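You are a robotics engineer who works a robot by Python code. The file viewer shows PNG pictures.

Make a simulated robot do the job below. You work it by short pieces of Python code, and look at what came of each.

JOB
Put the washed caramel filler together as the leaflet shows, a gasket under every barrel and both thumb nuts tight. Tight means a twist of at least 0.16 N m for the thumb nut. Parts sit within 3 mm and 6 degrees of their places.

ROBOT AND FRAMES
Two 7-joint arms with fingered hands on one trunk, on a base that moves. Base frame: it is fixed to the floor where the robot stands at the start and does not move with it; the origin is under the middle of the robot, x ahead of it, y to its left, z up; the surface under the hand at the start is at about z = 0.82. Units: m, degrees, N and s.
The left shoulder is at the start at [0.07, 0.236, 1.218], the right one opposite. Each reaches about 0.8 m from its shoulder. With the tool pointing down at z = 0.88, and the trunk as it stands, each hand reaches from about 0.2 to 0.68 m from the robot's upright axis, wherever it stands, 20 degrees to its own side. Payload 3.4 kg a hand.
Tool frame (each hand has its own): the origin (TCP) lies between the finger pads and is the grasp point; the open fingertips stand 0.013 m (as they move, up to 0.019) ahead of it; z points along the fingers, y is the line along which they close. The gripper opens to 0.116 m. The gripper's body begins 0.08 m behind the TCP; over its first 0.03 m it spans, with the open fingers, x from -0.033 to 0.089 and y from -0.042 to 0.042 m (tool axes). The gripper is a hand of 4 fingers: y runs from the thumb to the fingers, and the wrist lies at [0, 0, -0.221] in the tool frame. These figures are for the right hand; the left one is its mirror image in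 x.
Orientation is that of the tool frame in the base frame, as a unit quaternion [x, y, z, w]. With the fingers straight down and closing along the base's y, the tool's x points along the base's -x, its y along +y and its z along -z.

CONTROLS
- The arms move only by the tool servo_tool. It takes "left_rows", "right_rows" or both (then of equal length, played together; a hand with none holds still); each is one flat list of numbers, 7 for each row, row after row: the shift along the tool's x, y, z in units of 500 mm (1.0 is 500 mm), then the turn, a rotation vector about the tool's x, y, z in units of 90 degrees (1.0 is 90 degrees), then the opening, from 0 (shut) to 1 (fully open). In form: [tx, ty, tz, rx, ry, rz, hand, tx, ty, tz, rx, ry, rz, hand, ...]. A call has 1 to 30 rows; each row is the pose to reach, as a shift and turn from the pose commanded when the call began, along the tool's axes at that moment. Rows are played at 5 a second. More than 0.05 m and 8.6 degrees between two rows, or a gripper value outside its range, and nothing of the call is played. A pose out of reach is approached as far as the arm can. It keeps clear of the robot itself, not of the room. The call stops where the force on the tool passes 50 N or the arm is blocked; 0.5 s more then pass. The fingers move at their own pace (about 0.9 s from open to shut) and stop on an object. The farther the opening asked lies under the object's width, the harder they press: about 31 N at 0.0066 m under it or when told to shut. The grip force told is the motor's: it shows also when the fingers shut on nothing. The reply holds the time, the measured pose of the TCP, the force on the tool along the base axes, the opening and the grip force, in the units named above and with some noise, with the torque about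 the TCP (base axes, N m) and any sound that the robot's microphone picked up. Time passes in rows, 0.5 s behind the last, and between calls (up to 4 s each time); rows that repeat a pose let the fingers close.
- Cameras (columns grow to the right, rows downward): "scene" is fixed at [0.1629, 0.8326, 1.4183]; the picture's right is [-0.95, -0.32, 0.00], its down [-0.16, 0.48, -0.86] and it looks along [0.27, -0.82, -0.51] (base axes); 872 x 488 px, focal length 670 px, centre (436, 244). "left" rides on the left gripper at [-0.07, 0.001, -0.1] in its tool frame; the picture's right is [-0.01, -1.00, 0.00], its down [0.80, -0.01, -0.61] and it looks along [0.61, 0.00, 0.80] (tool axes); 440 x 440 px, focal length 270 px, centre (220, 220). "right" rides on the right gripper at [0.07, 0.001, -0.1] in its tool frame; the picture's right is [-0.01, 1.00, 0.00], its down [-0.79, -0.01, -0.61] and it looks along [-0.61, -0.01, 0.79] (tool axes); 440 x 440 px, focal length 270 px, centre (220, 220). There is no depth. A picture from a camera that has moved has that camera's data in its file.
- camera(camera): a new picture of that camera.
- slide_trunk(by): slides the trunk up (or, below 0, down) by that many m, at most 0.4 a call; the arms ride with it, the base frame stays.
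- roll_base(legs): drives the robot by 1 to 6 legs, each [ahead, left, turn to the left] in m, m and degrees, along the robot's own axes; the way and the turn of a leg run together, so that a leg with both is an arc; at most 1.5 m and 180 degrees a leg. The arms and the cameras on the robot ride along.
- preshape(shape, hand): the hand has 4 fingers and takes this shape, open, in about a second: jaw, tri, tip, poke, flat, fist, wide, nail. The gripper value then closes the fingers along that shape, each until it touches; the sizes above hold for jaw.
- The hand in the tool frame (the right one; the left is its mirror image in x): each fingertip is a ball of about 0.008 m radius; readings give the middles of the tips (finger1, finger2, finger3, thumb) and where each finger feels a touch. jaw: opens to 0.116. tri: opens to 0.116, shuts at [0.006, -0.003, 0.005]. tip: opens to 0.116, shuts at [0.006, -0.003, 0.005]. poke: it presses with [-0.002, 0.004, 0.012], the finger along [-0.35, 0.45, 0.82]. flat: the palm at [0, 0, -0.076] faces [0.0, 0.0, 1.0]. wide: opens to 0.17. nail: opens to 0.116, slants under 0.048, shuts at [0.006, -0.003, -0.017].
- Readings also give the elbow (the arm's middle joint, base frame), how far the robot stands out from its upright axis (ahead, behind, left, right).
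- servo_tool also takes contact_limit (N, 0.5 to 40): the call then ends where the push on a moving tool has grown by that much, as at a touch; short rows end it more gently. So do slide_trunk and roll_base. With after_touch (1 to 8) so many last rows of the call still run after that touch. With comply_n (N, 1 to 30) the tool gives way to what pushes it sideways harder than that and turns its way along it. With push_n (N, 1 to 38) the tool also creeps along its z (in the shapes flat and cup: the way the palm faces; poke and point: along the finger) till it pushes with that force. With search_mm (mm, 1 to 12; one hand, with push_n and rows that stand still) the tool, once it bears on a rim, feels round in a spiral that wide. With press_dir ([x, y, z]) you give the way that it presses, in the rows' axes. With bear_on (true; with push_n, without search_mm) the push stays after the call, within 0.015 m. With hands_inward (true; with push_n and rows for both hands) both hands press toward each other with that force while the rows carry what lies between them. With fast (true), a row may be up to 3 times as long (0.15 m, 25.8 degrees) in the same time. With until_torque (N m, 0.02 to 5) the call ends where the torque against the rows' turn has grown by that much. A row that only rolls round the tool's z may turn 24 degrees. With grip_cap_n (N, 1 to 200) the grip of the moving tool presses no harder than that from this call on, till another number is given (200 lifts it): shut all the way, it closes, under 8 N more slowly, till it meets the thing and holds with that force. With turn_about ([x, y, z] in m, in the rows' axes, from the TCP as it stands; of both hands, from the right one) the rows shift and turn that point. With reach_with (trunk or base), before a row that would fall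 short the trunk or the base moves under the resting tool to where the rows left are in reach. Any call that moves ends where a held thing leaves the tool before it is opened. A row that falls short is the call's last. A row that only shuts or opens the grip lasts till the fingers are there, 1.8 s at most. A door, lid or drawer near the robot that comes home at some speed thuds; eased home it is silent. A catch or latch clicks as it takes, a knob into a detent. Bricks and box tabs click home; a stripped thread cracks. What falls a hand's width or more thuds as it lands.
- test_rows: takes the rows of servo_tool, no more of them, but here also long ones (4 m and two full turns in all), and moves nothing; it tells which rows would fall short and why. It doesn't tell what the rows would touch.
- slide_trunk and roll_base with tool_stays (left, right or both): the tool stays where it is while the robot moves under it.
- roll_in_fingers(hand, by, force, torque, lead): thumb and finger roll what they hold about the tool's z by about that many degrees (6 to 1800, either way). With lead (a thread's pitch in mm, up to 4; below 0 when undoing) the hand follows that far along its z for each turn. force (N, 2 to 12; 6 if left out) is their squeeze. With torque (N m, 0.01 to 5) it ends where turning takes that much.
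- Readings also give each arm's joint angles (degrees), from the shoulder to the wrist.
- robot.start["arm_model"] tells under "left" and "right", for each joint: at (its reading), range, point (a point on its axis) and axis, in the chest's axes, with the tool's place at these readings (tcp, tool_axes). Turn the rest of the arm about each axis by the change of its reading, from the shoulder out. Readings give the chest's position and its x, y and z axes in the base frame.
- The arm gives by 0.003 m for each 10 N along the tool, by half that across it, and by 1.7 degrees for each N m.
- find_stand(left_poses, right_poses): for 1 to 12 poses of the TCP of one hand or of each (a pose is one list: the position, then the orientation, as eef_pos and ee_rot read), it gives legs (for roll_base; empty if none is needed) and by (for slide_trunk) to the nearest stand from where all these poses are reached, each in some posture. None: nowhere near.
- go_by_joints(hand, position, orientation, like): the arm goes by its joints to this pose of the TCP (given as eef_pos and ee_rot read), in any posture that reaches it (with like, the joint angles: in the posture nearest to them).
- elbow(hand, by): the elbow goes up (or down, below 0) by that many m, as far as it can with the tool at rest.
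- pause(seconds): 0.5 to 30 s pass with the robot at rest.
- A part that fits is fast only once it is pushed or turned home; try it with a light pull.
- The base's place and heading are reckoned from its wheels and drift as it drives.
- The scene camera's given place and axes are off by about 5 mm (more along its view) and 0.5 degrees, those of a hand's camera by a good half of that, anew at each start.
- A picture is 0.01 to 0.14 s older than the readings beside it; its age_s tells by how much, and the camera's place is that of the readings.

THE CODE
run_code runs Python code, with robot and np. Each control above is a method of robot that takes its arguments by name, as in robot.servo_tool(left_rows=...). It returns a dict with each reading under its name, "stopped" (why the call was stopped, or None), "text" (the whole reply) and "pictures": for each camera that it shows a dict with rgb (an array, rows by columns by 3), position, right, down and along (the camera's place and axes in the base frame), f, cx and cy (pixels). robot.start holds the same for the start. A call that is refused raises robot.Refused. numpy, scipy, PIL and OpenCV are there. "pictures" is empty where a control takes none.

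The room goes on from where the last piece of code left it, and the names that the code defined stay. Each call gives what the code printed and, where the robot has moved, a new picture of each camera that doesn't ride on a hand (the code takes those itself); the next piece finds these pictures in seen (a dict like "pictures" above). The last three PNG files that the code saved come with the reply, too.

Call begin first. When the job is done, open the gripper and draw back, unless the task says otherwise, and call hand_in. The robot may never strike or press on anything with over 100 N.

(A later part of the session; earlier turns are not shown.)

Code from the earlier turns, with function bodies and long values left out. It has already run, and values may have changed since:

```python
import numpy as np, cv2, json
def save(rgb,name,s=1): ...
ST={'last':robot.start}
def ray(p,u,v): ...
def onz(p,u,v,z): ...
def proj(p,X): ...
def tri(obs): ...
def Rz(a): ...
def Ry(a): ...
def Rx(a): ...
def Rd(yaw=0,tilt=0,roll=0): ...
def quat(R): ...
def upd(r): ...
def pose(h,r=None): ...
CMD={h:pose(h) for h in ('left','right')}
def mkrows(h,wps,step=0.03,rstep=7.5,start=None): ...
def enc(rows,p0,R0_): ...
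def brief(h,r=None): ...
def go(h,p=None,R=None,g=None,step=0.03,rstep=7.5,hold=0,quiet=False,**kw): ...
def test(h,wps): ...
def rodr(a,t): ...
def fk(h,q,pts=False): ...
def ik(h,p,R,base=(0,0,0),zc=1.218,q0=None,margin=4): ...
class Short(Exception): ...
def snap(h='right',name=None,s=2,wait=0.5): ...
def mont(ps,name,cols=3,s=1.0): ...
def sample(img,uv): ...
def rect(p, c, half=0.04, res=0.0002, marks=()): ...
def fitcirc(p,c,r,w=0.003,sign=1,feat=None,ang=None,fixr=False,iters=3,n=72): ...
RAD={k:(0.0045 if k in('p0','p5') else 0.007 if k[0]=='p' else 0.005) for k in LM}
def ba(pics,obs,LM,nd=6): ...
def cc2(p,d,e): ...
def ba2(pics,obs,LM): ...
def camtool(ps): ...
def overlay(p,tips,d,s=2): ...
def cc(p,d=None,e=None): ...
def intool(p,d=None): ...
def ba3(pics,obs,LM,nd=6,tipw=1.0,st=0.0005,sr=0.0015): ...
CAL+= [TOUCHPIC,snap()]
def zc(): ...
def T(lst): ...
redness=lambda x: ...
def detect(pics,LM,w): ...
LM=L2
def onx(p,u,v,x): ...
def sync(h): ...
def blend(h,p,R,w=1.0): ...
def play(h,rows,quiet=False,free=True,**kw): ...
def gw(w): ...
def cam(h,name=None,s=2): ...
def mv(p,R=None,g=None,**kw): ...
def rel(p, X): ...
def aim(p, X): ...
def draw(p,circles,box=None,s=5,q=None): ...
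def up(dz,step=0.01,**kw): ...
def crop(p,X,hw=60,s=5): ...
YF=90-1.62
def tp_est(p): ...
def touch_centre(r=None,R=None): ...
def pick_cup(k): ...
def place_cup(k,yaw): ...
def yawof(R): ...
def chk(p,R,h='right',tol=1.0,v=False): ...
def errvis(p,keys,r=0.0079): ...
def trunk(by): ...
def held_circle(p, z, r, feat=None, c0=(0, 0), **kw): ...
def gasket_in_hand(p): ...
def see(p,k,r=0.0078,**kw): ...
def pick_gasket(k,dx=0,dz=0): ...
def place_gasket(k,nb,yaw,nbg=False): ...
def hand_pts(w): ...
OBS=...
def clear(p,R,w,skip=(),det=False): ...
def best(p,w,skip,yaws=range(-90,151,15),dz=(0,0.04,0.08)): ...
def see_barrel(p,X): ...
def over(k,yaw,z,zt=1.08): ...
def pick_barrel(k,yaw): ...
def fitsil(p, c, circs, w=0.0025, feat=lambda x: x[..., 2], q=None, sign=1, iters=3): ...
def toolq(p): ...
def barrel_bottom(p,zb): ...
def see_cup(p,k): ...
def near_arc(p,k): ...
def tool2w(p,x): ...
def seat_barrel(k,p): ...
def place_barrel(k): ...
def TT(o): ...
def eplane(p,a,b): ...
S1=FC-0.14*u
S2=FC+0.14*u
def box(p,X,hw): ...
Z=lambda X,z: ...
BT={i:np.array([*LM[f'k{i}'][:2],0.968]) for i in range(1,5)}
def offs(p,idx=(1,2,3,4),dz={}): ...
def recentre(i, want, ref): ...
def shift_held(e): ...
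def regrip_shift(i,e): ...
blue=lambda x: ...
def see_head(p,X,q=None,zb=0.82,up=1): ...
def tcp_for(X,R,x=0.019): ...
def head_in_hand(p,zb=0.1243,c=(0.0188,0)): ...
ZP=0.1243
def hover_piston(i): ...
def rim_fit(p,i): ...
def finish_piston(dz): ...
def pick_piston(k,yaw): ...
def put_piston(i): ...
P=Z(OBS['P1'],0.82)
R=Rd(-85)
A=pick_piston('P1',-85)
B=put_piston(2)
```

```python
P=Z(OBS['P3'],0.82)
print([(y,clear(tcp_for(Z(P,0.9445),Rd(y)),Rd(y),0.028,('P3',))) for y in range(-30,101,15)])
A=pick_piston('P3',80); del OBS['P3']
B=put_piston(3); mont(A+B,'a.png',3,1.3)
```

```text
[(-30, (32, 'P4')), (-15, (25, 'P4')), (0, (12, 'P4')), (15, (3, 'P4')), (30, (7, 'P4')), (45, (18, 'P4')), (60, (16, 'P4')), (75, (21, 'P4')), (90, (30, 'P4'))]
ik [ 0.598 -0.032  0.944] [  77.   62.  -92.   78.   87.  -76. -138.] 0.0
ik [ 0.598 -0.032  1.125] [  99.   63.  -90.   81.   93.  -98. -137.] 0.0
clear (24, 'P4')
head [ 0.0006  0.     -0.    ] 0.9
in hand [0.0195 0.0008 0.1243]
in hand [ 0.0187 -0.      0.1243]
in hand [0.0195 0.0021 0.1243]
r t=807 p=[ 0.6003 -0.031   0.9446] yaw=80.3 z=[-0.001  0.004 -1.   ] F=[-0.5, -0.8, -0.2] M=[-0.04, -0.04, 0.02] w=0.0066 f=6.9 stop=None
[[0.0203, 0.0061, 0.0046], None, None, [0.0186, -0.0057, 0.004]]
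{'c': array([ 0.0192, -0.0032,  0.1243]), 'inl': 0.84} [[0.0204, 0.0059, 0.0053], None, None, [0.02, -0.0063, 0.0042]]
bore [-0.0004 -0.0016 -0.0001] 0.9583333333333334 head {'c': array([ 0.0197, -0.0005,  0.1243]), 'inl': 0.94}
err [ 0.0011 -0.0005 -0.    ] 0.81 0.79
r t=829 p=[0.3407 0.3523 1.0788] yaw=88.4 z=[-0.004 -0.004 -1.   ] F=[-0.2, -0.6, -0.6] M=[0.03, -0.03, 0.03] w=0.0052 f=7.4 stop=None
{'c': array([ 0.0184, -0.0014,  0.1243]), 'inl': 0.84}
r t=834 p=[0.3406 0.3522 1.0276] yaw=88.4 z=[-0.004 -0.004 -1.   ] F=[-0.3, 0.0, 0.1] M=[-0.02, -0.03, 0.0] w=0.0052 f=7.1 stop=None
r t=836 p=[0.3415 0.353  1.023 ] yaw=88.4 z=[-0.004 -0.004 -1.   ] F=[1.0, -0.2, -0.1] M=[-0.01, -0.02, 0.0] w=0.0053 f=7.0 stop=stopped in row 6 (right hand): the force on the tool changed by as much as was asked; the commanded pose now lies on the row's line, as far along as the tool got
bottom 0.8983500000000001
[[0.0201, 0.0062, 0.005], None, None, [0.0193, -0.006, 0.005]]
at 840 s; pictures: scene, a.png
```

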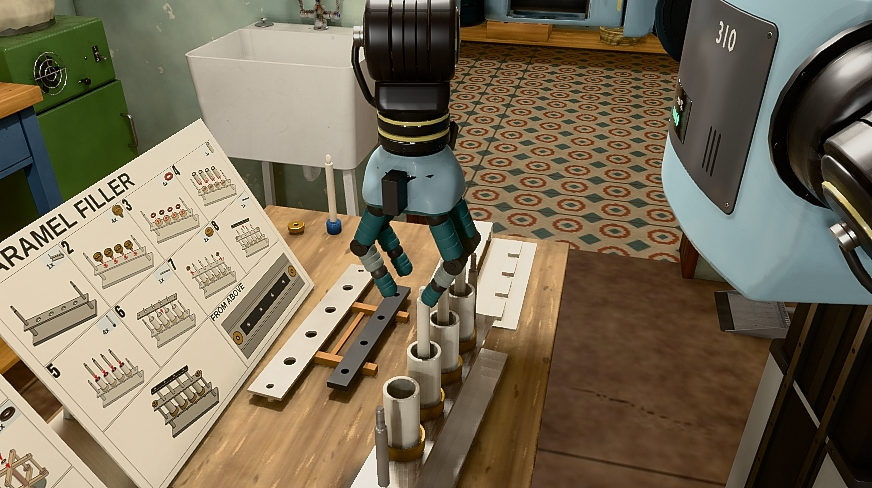

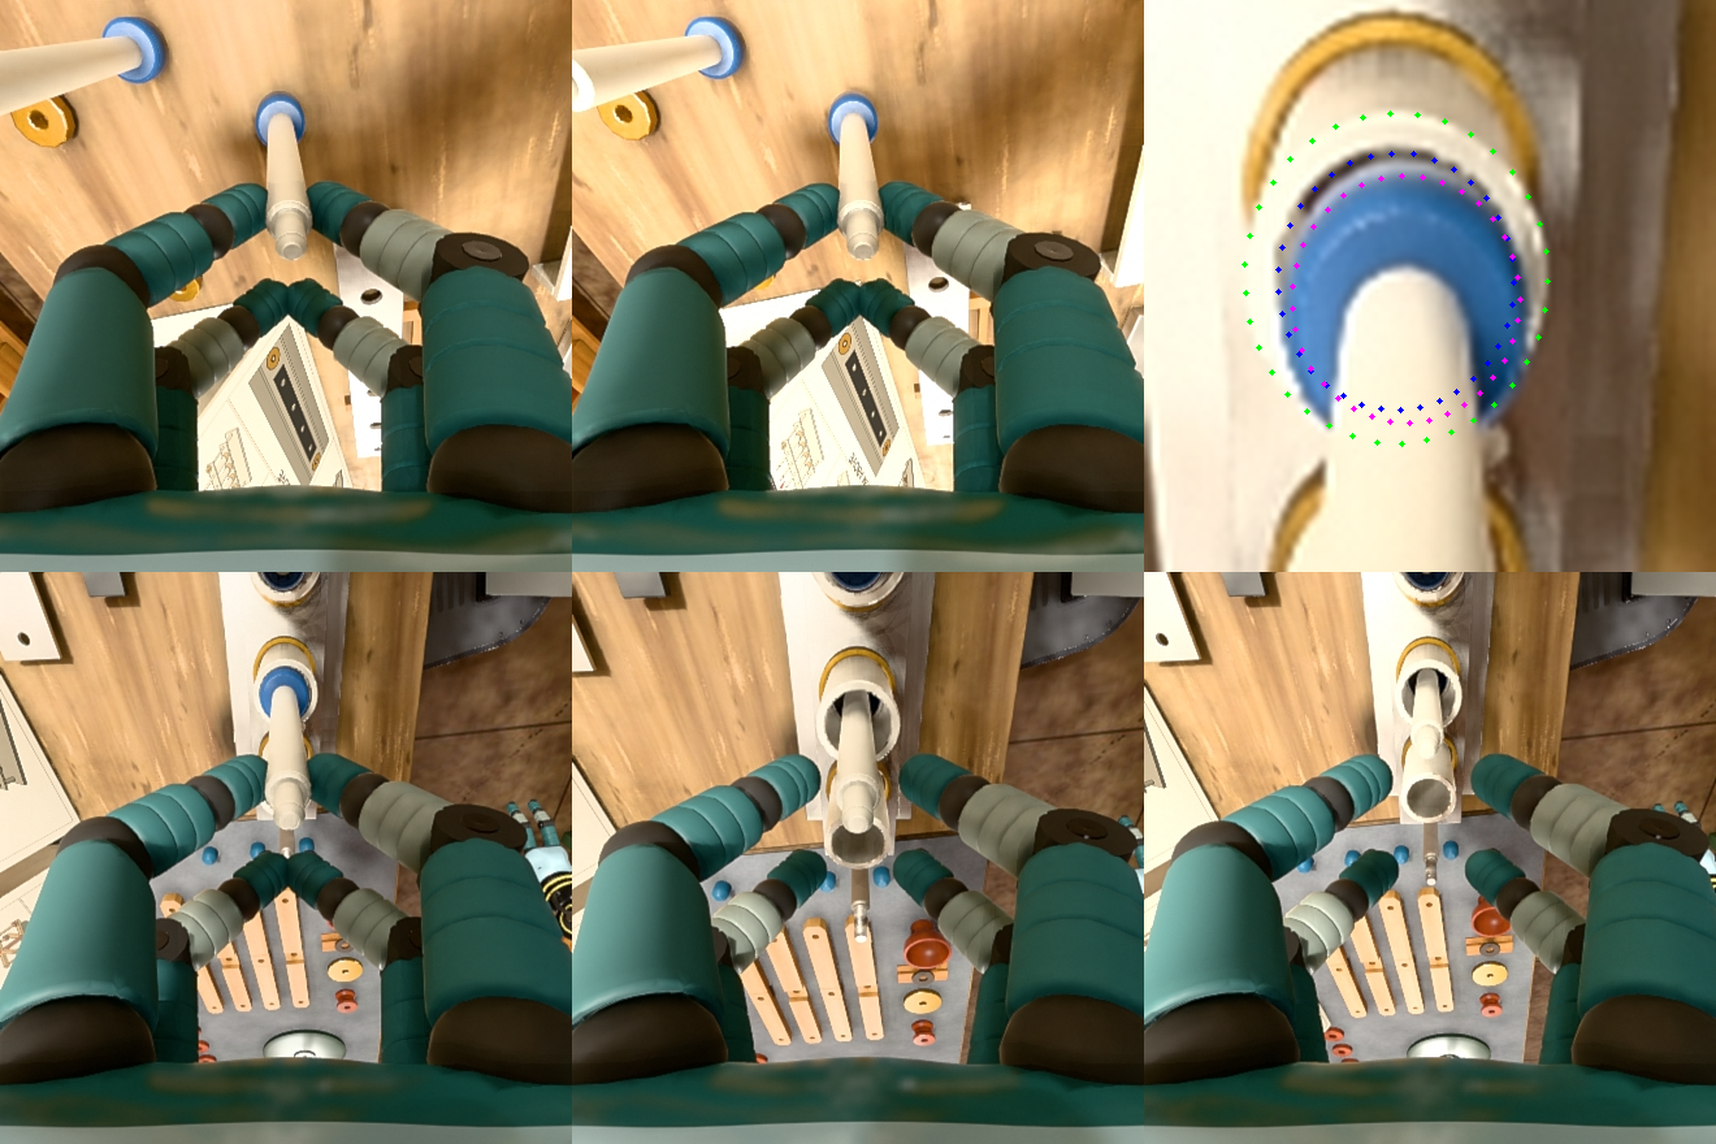

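```python
chk([0.402,0.414,1.125],Rd(YF),v=True)
A=pick_piston('P4',80); del OBS['P4']
B=put_piston(4); mont(A+B,'a.png',3,1.3)
```

```text
ik [0.402 0.414 1.125] [ 96.   0. -84.  76.  94. -97. -87.] 0.0
ik [ 0.666 -0.077  0.944] [  76.   47.  -86.   44.   88.  -78. -158.] 0.0
ik [ 0.666 -0.077  1.125] [ 100.   50.  -94.   48.   92.  -97. -156.] 0.0
clear (117, 'leaf')
head [0.0002 0.0001 0.0006] 0.78
in hand [0.0187 0.0001 0.1243]
in hand [0.0189 0.0011 0.1243]
r t=855 p=[ 0.6679 -0.0775  0.9438] yaw=79.9 z=[ 0.003  0.003 -1.   ] F=[0.0, -0.8, 0.4] M=[0.02, -0.01, -0.01] w=0.0068 f=6.9 stop=None
[[0.019, 0.0074, 0.0045], None, None, [0.02, -0.0051, 0.0038]]
{'c': array([ 0.0185, -0.0016,  0.1243]), 'inl': 0.71} [[0.0192, 0.0082, 0.0043], None, None, [0.0193, -0.0049, 0.0039]]
bore [ 0.0006 -0.0009  0.0006] 0.9861111111111112 head {'c': array([0.0188, 0.0007, 0.1243]), 'inl': 0.9}
err [ 0.0007  0.     -0.    ] 0.89 0.79
r t=878 p=[0.3428 0.412  1.0788] yaw=88.6 z=[ 0.004 -0.001 -1.   ] F=[0.5, -1.0, 0.5] M=[0.0, 0.0, -0.01] w=0.0067 f=7.2 stop=None
{'c': array([0.018 , 0.0007, 0.1243]), 'inl': 0.97}
r t=882 p=[0.3428 0.4115 1.0259] yaw=88.6 z=[ 0.004 -0.001 -1.   ] F=[0.3, -0.4, 0.0] M=[-0.03, 0.03, -0.02] w=0.0067 f=6.7 stop=None
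r t=884 p=[0.3427 0.4118 1.0203] yaw=88.6 z=[ 0.004 -0.001 -1.   ] F=[0.1, 0.6, 1.4] M=[-0.02, -0.04, 0.01] w=0.0067 f=7.0 stop=None
bottom 0.896
[[0.0188, 0.0086, 0.004], None, None, [0.0205, -0.0047, 0.0038]]
at 889 s; pictures: scene, a.png
```

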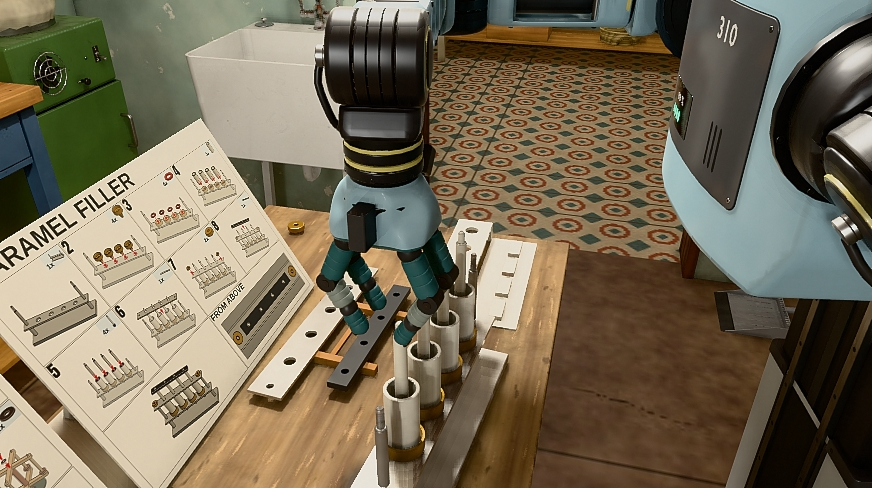

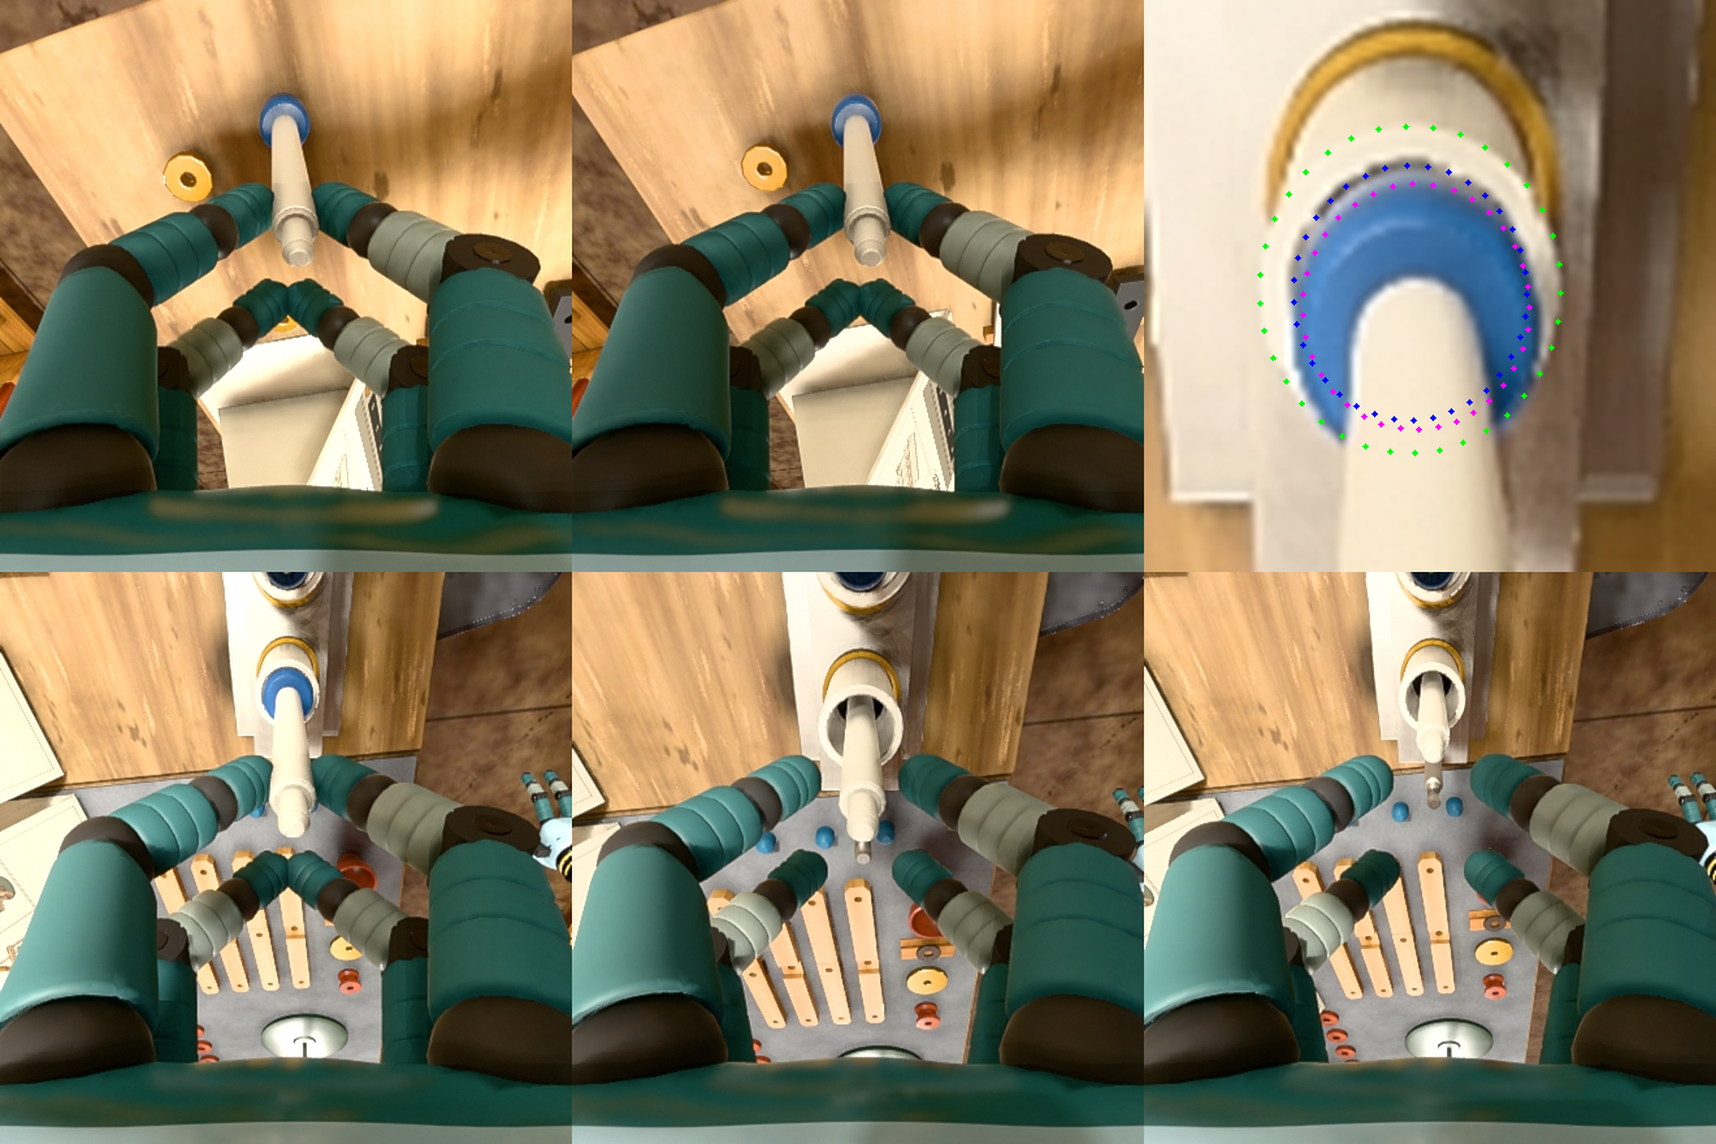

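```python
mv(Z(CMD['right'][0],1.11),g=0.8,quiet=True)
SV=[]
for p,y,t in [([0.345,0.24,1.11],88,8),([0.345,0.305,1.12],0,0),([0.34,0.37,1.11],-88,8),([0.36,0.305,1.17],0,0)]:
    mv(p,Rd(y,t),quiet=True); SV.append(snap())
mont(SV,'a.png',2,2)
save(np.hstack([rect(p,[0.53,0.17,0.8375],(0.09,0.08),0.0002) for p in(CAL[9],CAL[1])]),'b.png')
```

```text
at 903 s; pictures: scene, a.png, b.png
```

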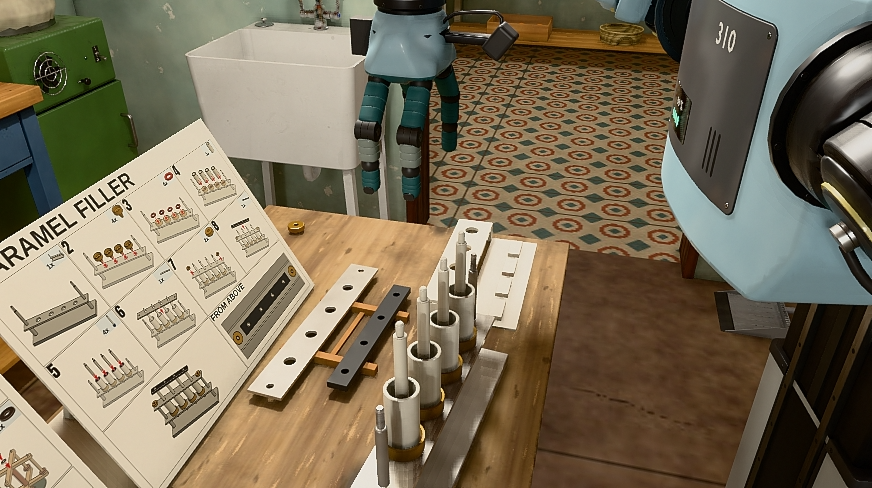

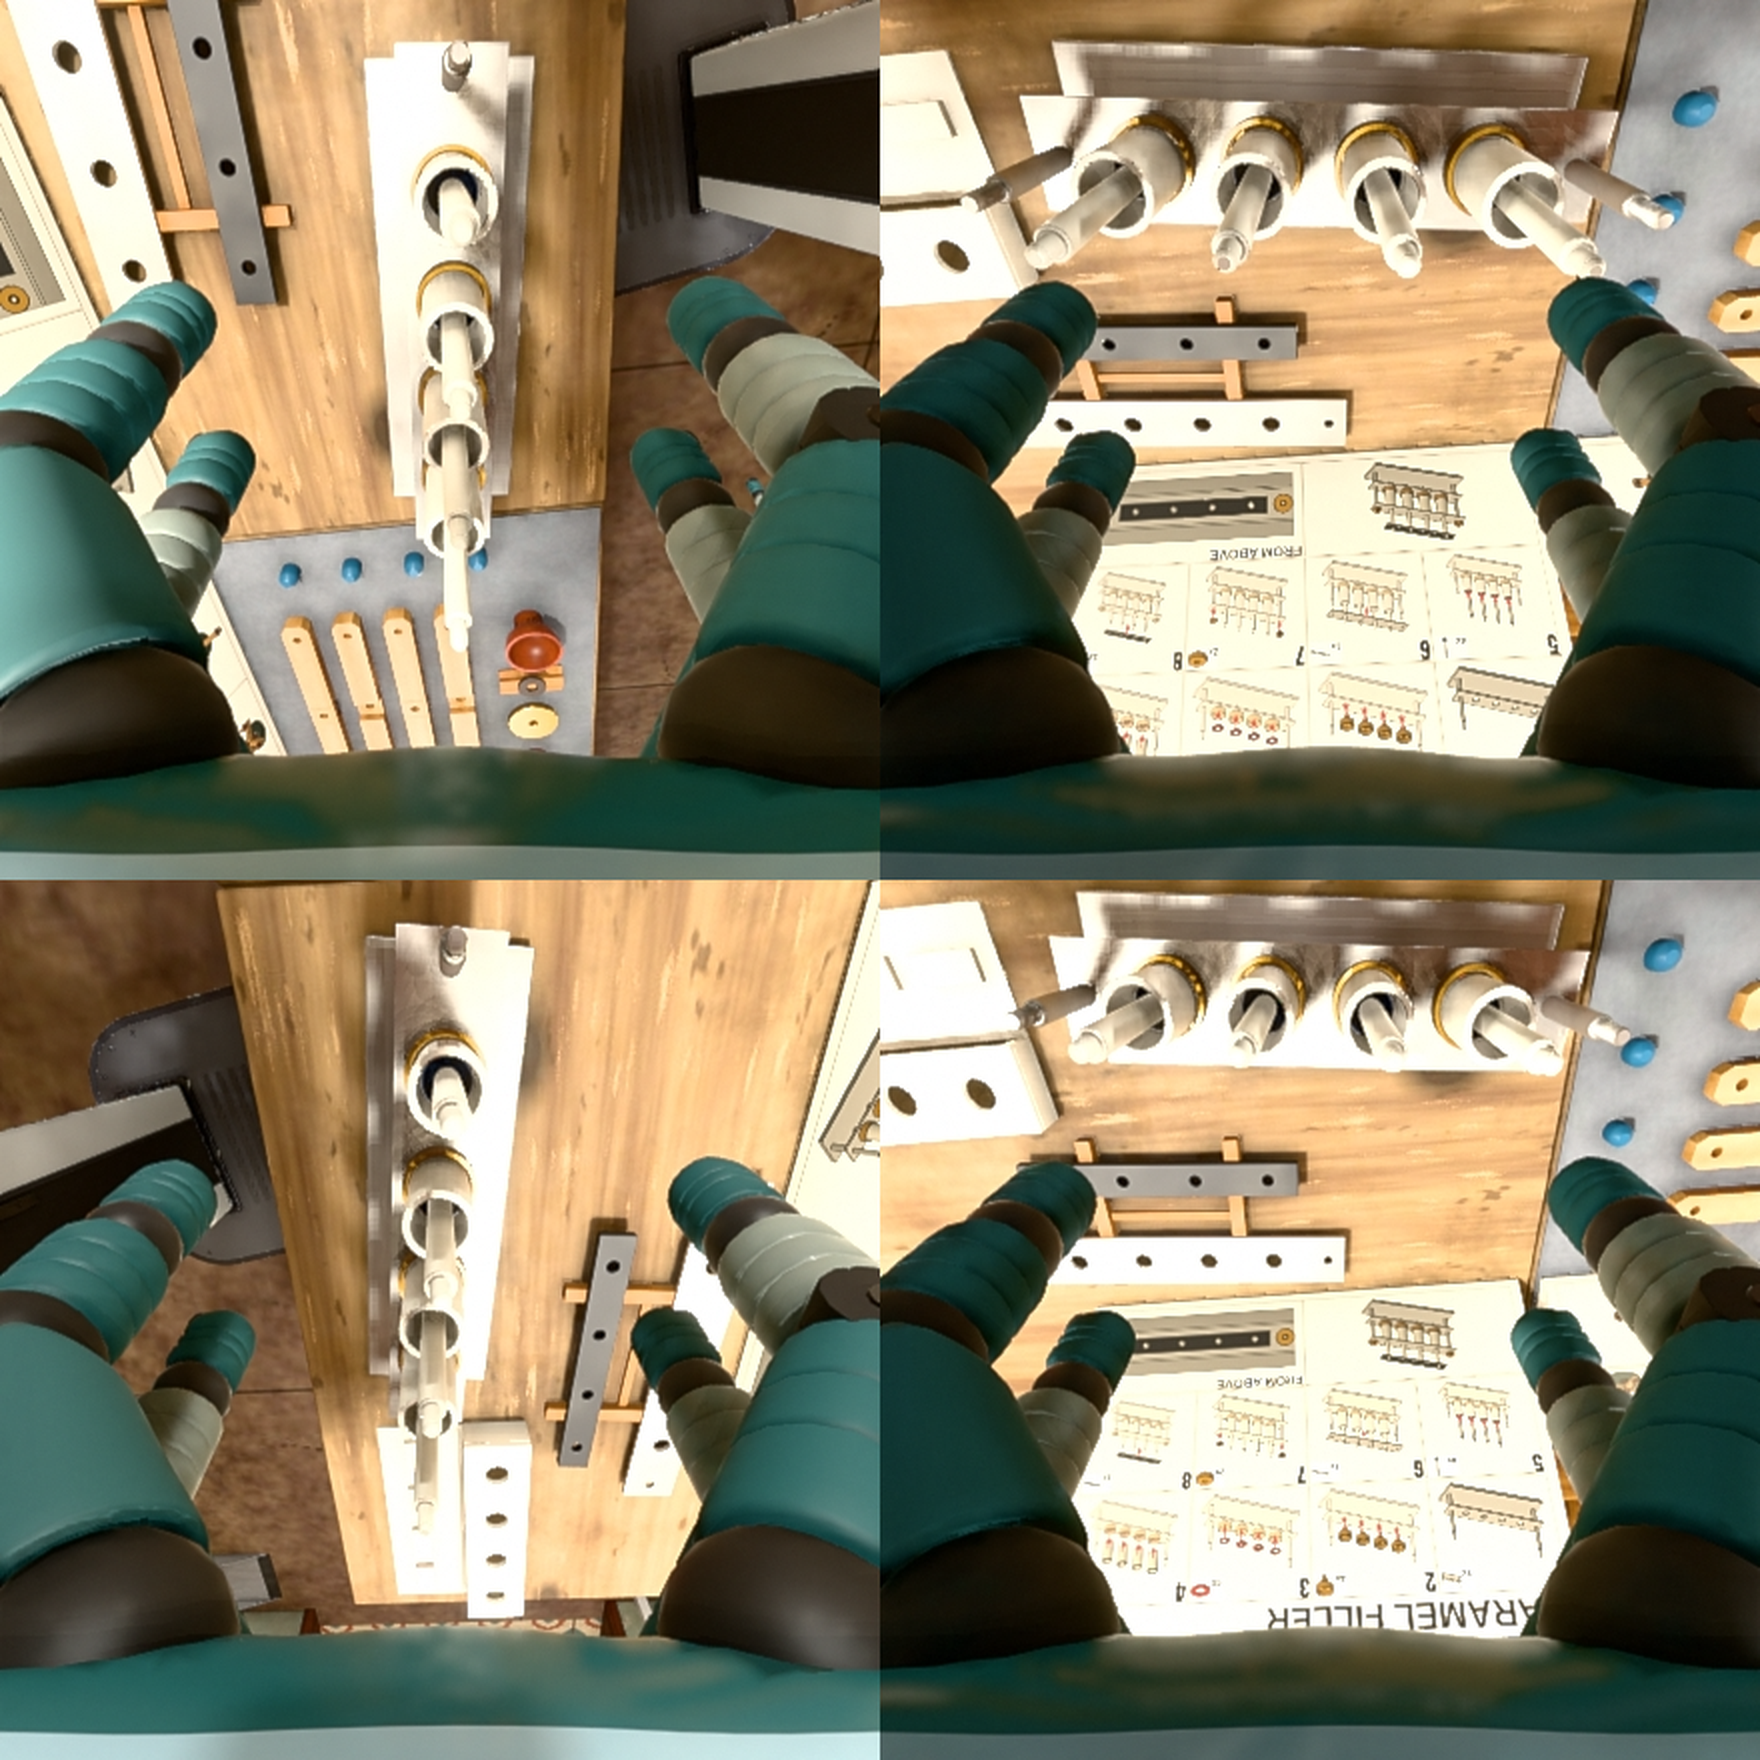

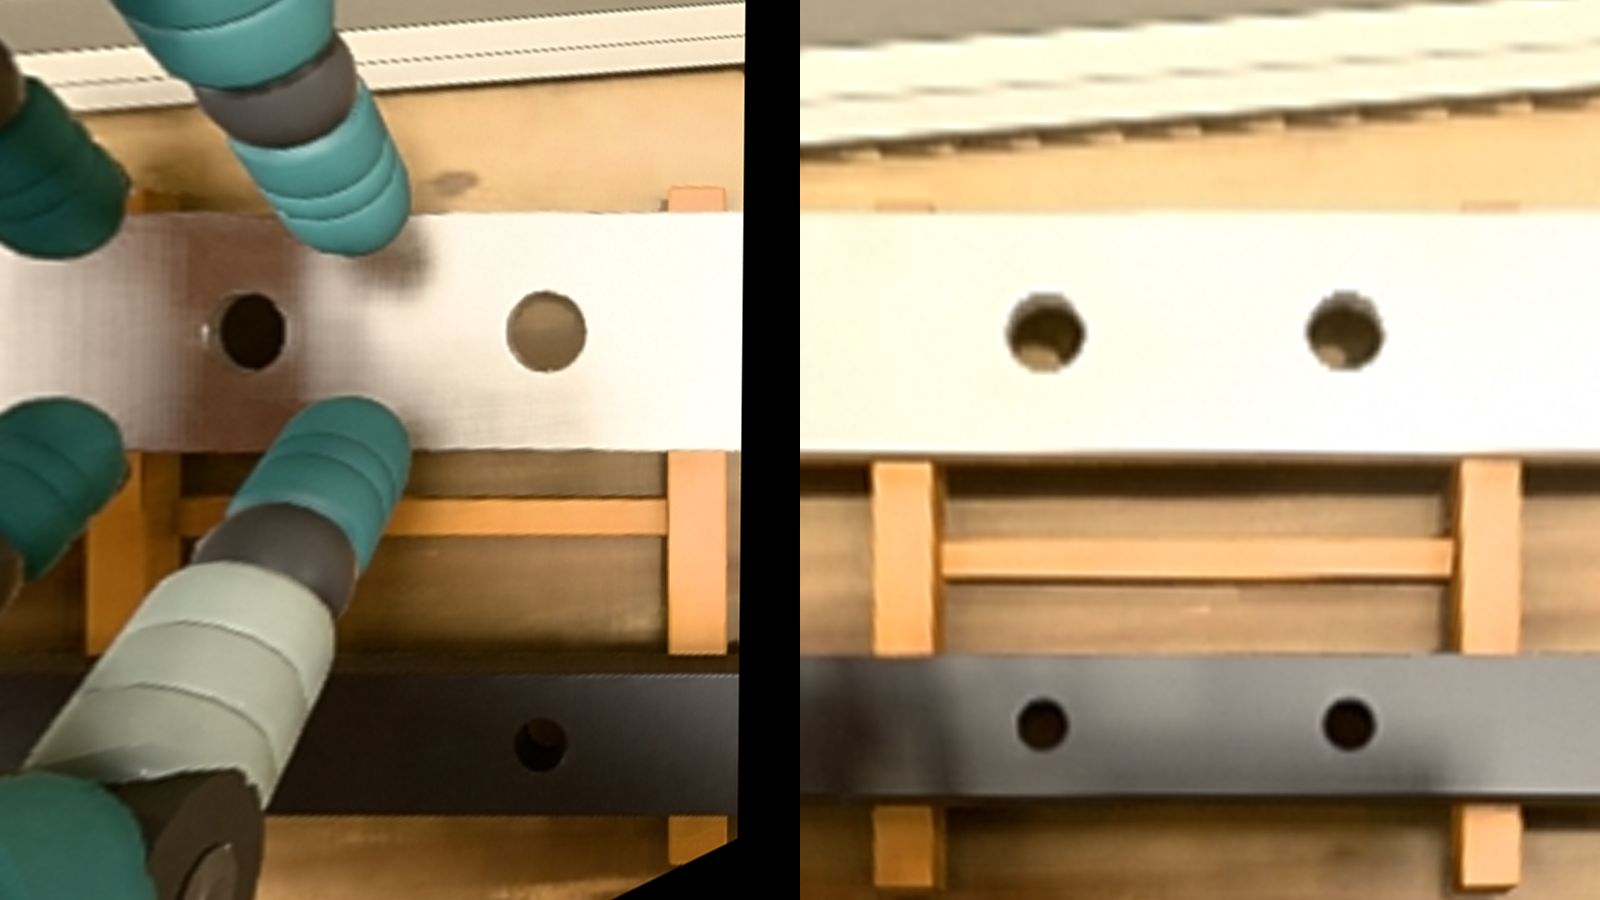

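```python
ims=[]
for p in SV[:3]:
    for i in range(1,5):
        X=BT[i]; ims.append(draw(p,[(Z(X,1.033),0.0065),(Z(X,1.046),0.003)],box=box(p,Z(X,1.036),22),s=10))
mont(ims,'a.png',4)
```

```text
at 903 s; pictures: a.png
```

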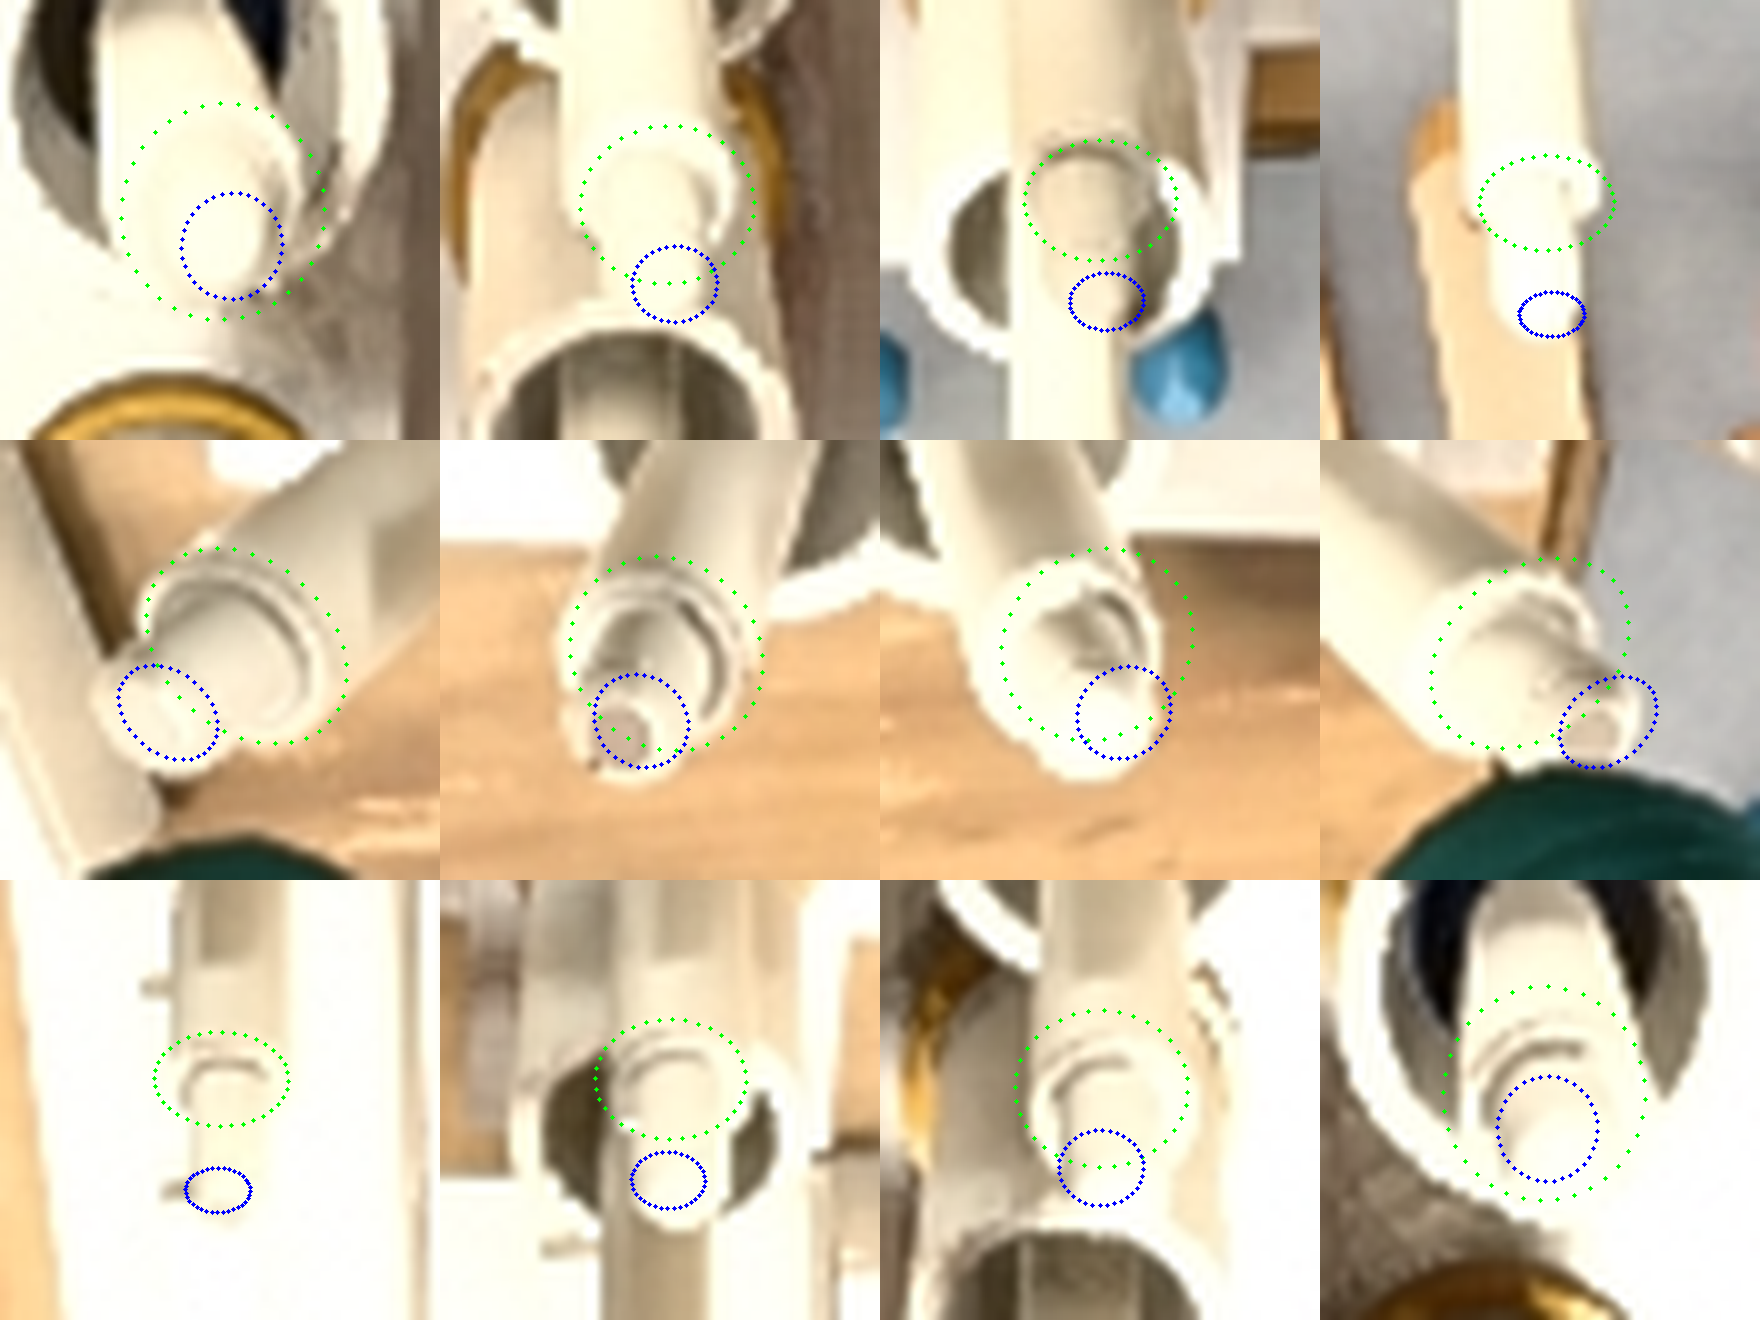

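```python
ims=[]
for p,S in((SV[0],S1),(SV[1],S1),(SV[1],S2),(SV[2],S2)):
    ims.append(draw(p,[(Z(S,0.99),0.003),(Z(S,0.965),0.006)],box=box(p,Z(S,0.985),20),s=11))
mont(ims,'a.png',4)
for p in SV: print(offs(p))
PC=(LM['p0']+LM['p1']+LM['p2']+LM['p3']+LM['p4']+LM['p5'])/6; YP=90+np.degrees(np.arctan2(-(LM['p5'][0]-LM['p0'][0]),LM['p5'][1]-LM['p0'][1])); print(PC,YP)
print(clear(Z(PC,0.840),Rd(YP),0.056,det=True))
mv([0.50,0.20,1.12],Rd(45),gw(0.056),quiet=True)
mv(Z(PC,1.0),Rd(YP),quiet=True)
mv(Z(PC,0.885),step=0.015,quiet=True)
p=snap('right','b.png')
for k in('p2','p3','p4','p5'):
    f=fitcirc(p,LM[k],RAD[k]); print(k,aim(p,f['c'])-LM[k],f['inl'])
```

```text
{1: array([ 0.94, -0.33]), 2: array([ 0.63, -0.43]), 3: array([ 0.91, -1.14]), 4: array([ 1.33, -0.83])}
{1: array([-0.06, -0.35]), 2: array([-0.16, -0.64]), 3: array([-0.01, -1.29]), 4: array([ 0.6 , -0.87])}
{1: array([ 0.56, -0.68]), 2: array([ 0.15, -0.85]), 3: array([ 0.4 , -1.26]), 4: array([ 1.03, -1.  ])}
{1: array([0.02, 0.53]), 2: array([-0.05,  0.13]), 3: array([ 0.12, -0.44]), 4: array([0.7, 0.2])}
[0.5536 0.1709 0.8374] 90.08249770248437
{'S1': np.float64(0.14365365447417022), 'S2': np.float64(0.2787185748184374), 'F4': np.float64(0.22611247163562356), 'F3': np.float64(0.18273107546017617), 'F2': np.float64(0.1493204011081338), 'F1': np.float64(0.13167826895186077), 'R1': np.float64(0.14317826895186075), 'R2': np.float64(0.16082040110813378), 'R3': np.float64(0.19423107546017615), 'R4': np.float64(0.23761247163562355), 'leaf': np.float64(0.0031242485253731907)}
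p2 [ 0.0003 -0.0009  0.0009] 1.0
p3 [ 0.0003 -0.0005  0.0009] 0.8472222222222222
p4 [ 0.0002 -0.0003  0.0009] 0.8888888888888888
p5 [-0.0001 -0.0003  0.0009] 0.9166666666666666
at 910 s; pictures: scene, a.png, b.png
```

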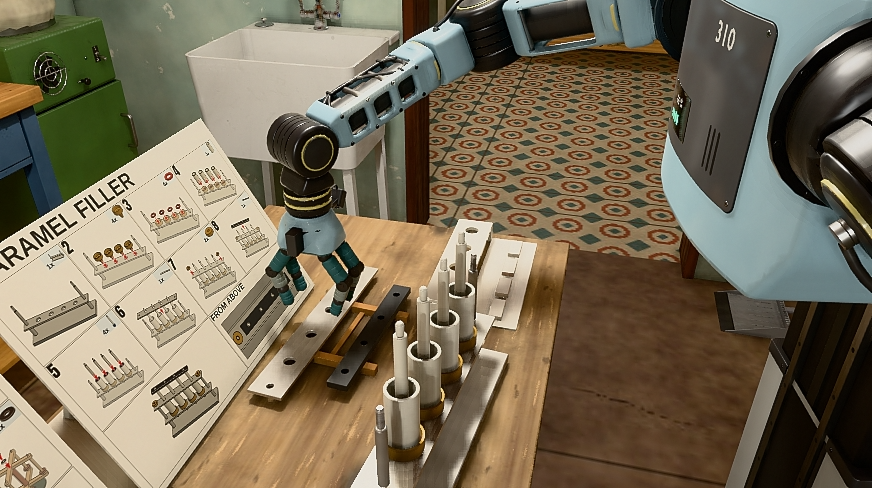

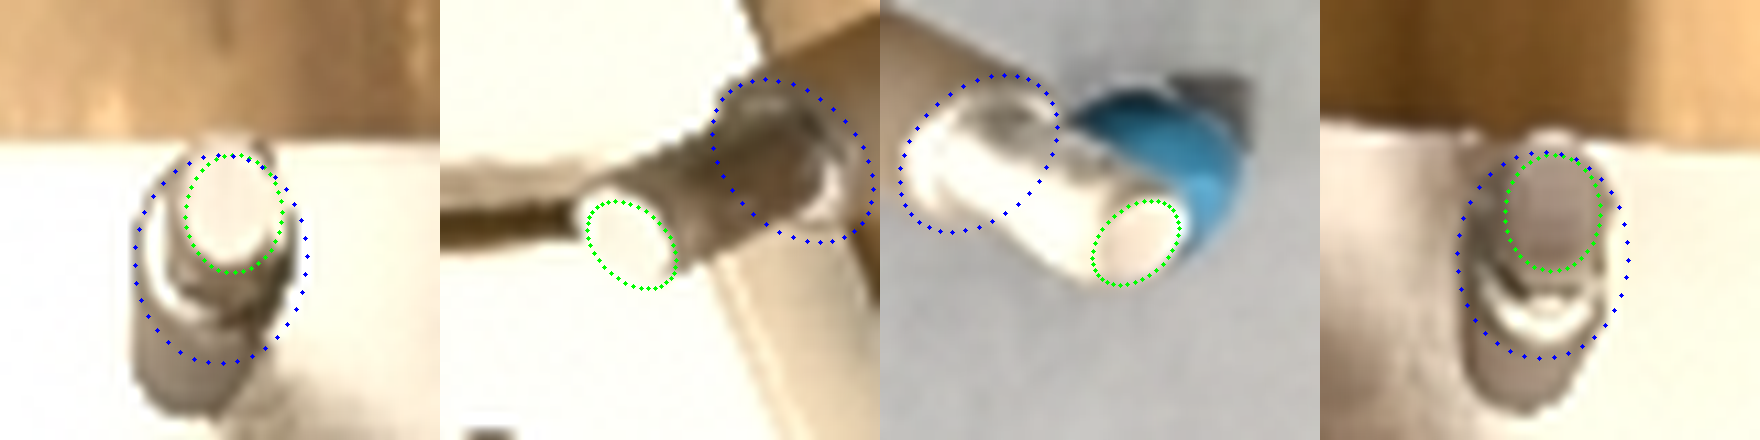

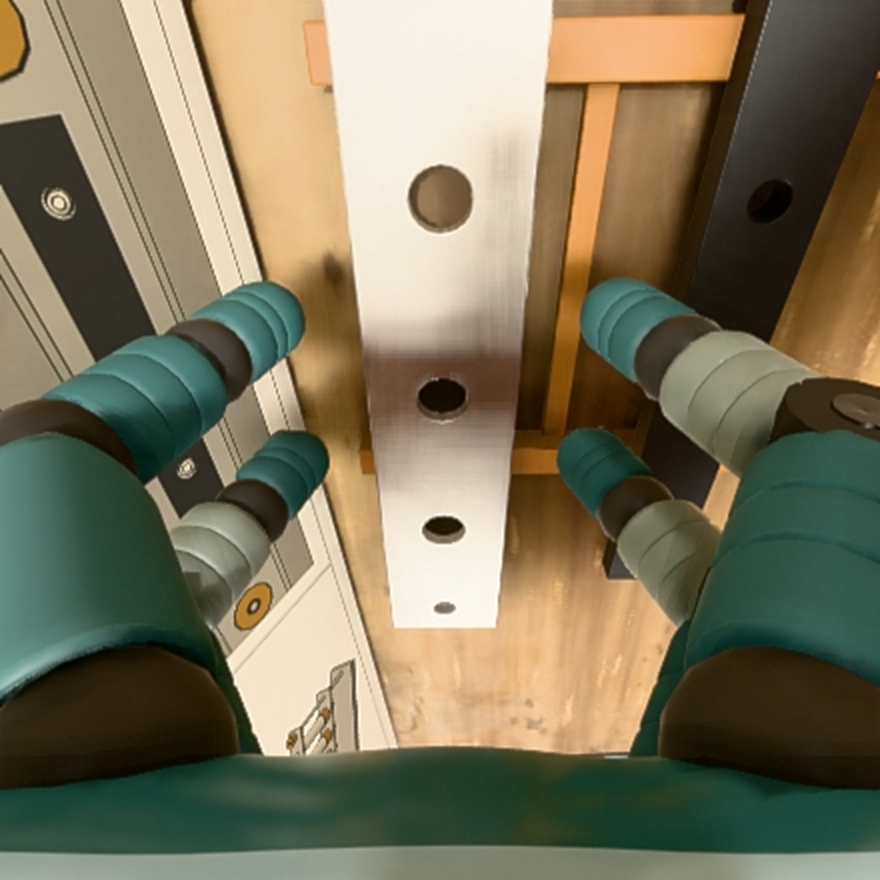

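```python
e=np.mean([aim(p,fitcirc(p,LM[k],RAD[k])['c'])-LM[k] for k in('p2','p3')],0)
go('right',g=gw(0.054),hold=1,quiet=True)
r=mv(Z(PC+e,0.855),step=0.005,contact_limit=2.5,quiet=True); assert not r['stopped']
r=mv(Z(PC+e,0.8395+0.6*e[2]),step=0.0015,contact_limit=2.5)
pa=snap()
r=go('right',g=gw(0.046),hold=1,grip_cap_n=20,quiet=True,free=False)
r=go('right',g=0,hold=2,grip_cap_n=20,free=False); print(r['right_fingertips'],r.get('right_touch'))
pb=snap()
mont([pa,pb],'a.png',2,2)
```

```text
r t=915 p=[0.5538 0.1691 0.8402] yaw=89.9 z=[ 0.001  0.004 -1.   ] F=[0.8, 0.4, -0.1] M=[0.01, 0.02, 0.01] w=0.0545 f=0.0 stop=None
r t=917 p=[0.5536 0.17   0.8384] yaw=89.9 z=[-0.001  0.004 -1.   ] F=[-0.1, -0.2, 0.5] M=[0.02, -0.01, 0.02] w=0.0432 f=20.4 stop=None
[[0.0186, 0.0294, 0.004], [-0.0193, 0.0293, 0.0054], [-0.0186, -0.0286, 0.0039], [0.0175, -0.0297, 0.0041]] [[0.0191, 0.0241, 0.0044], [-0.0186, 0.0236, 0.0055], [-0.0193, -0.024, 0.0042], [0.0182, -0.0238, 0.0038]]
at 918 s; pictures: scene, a.png
```

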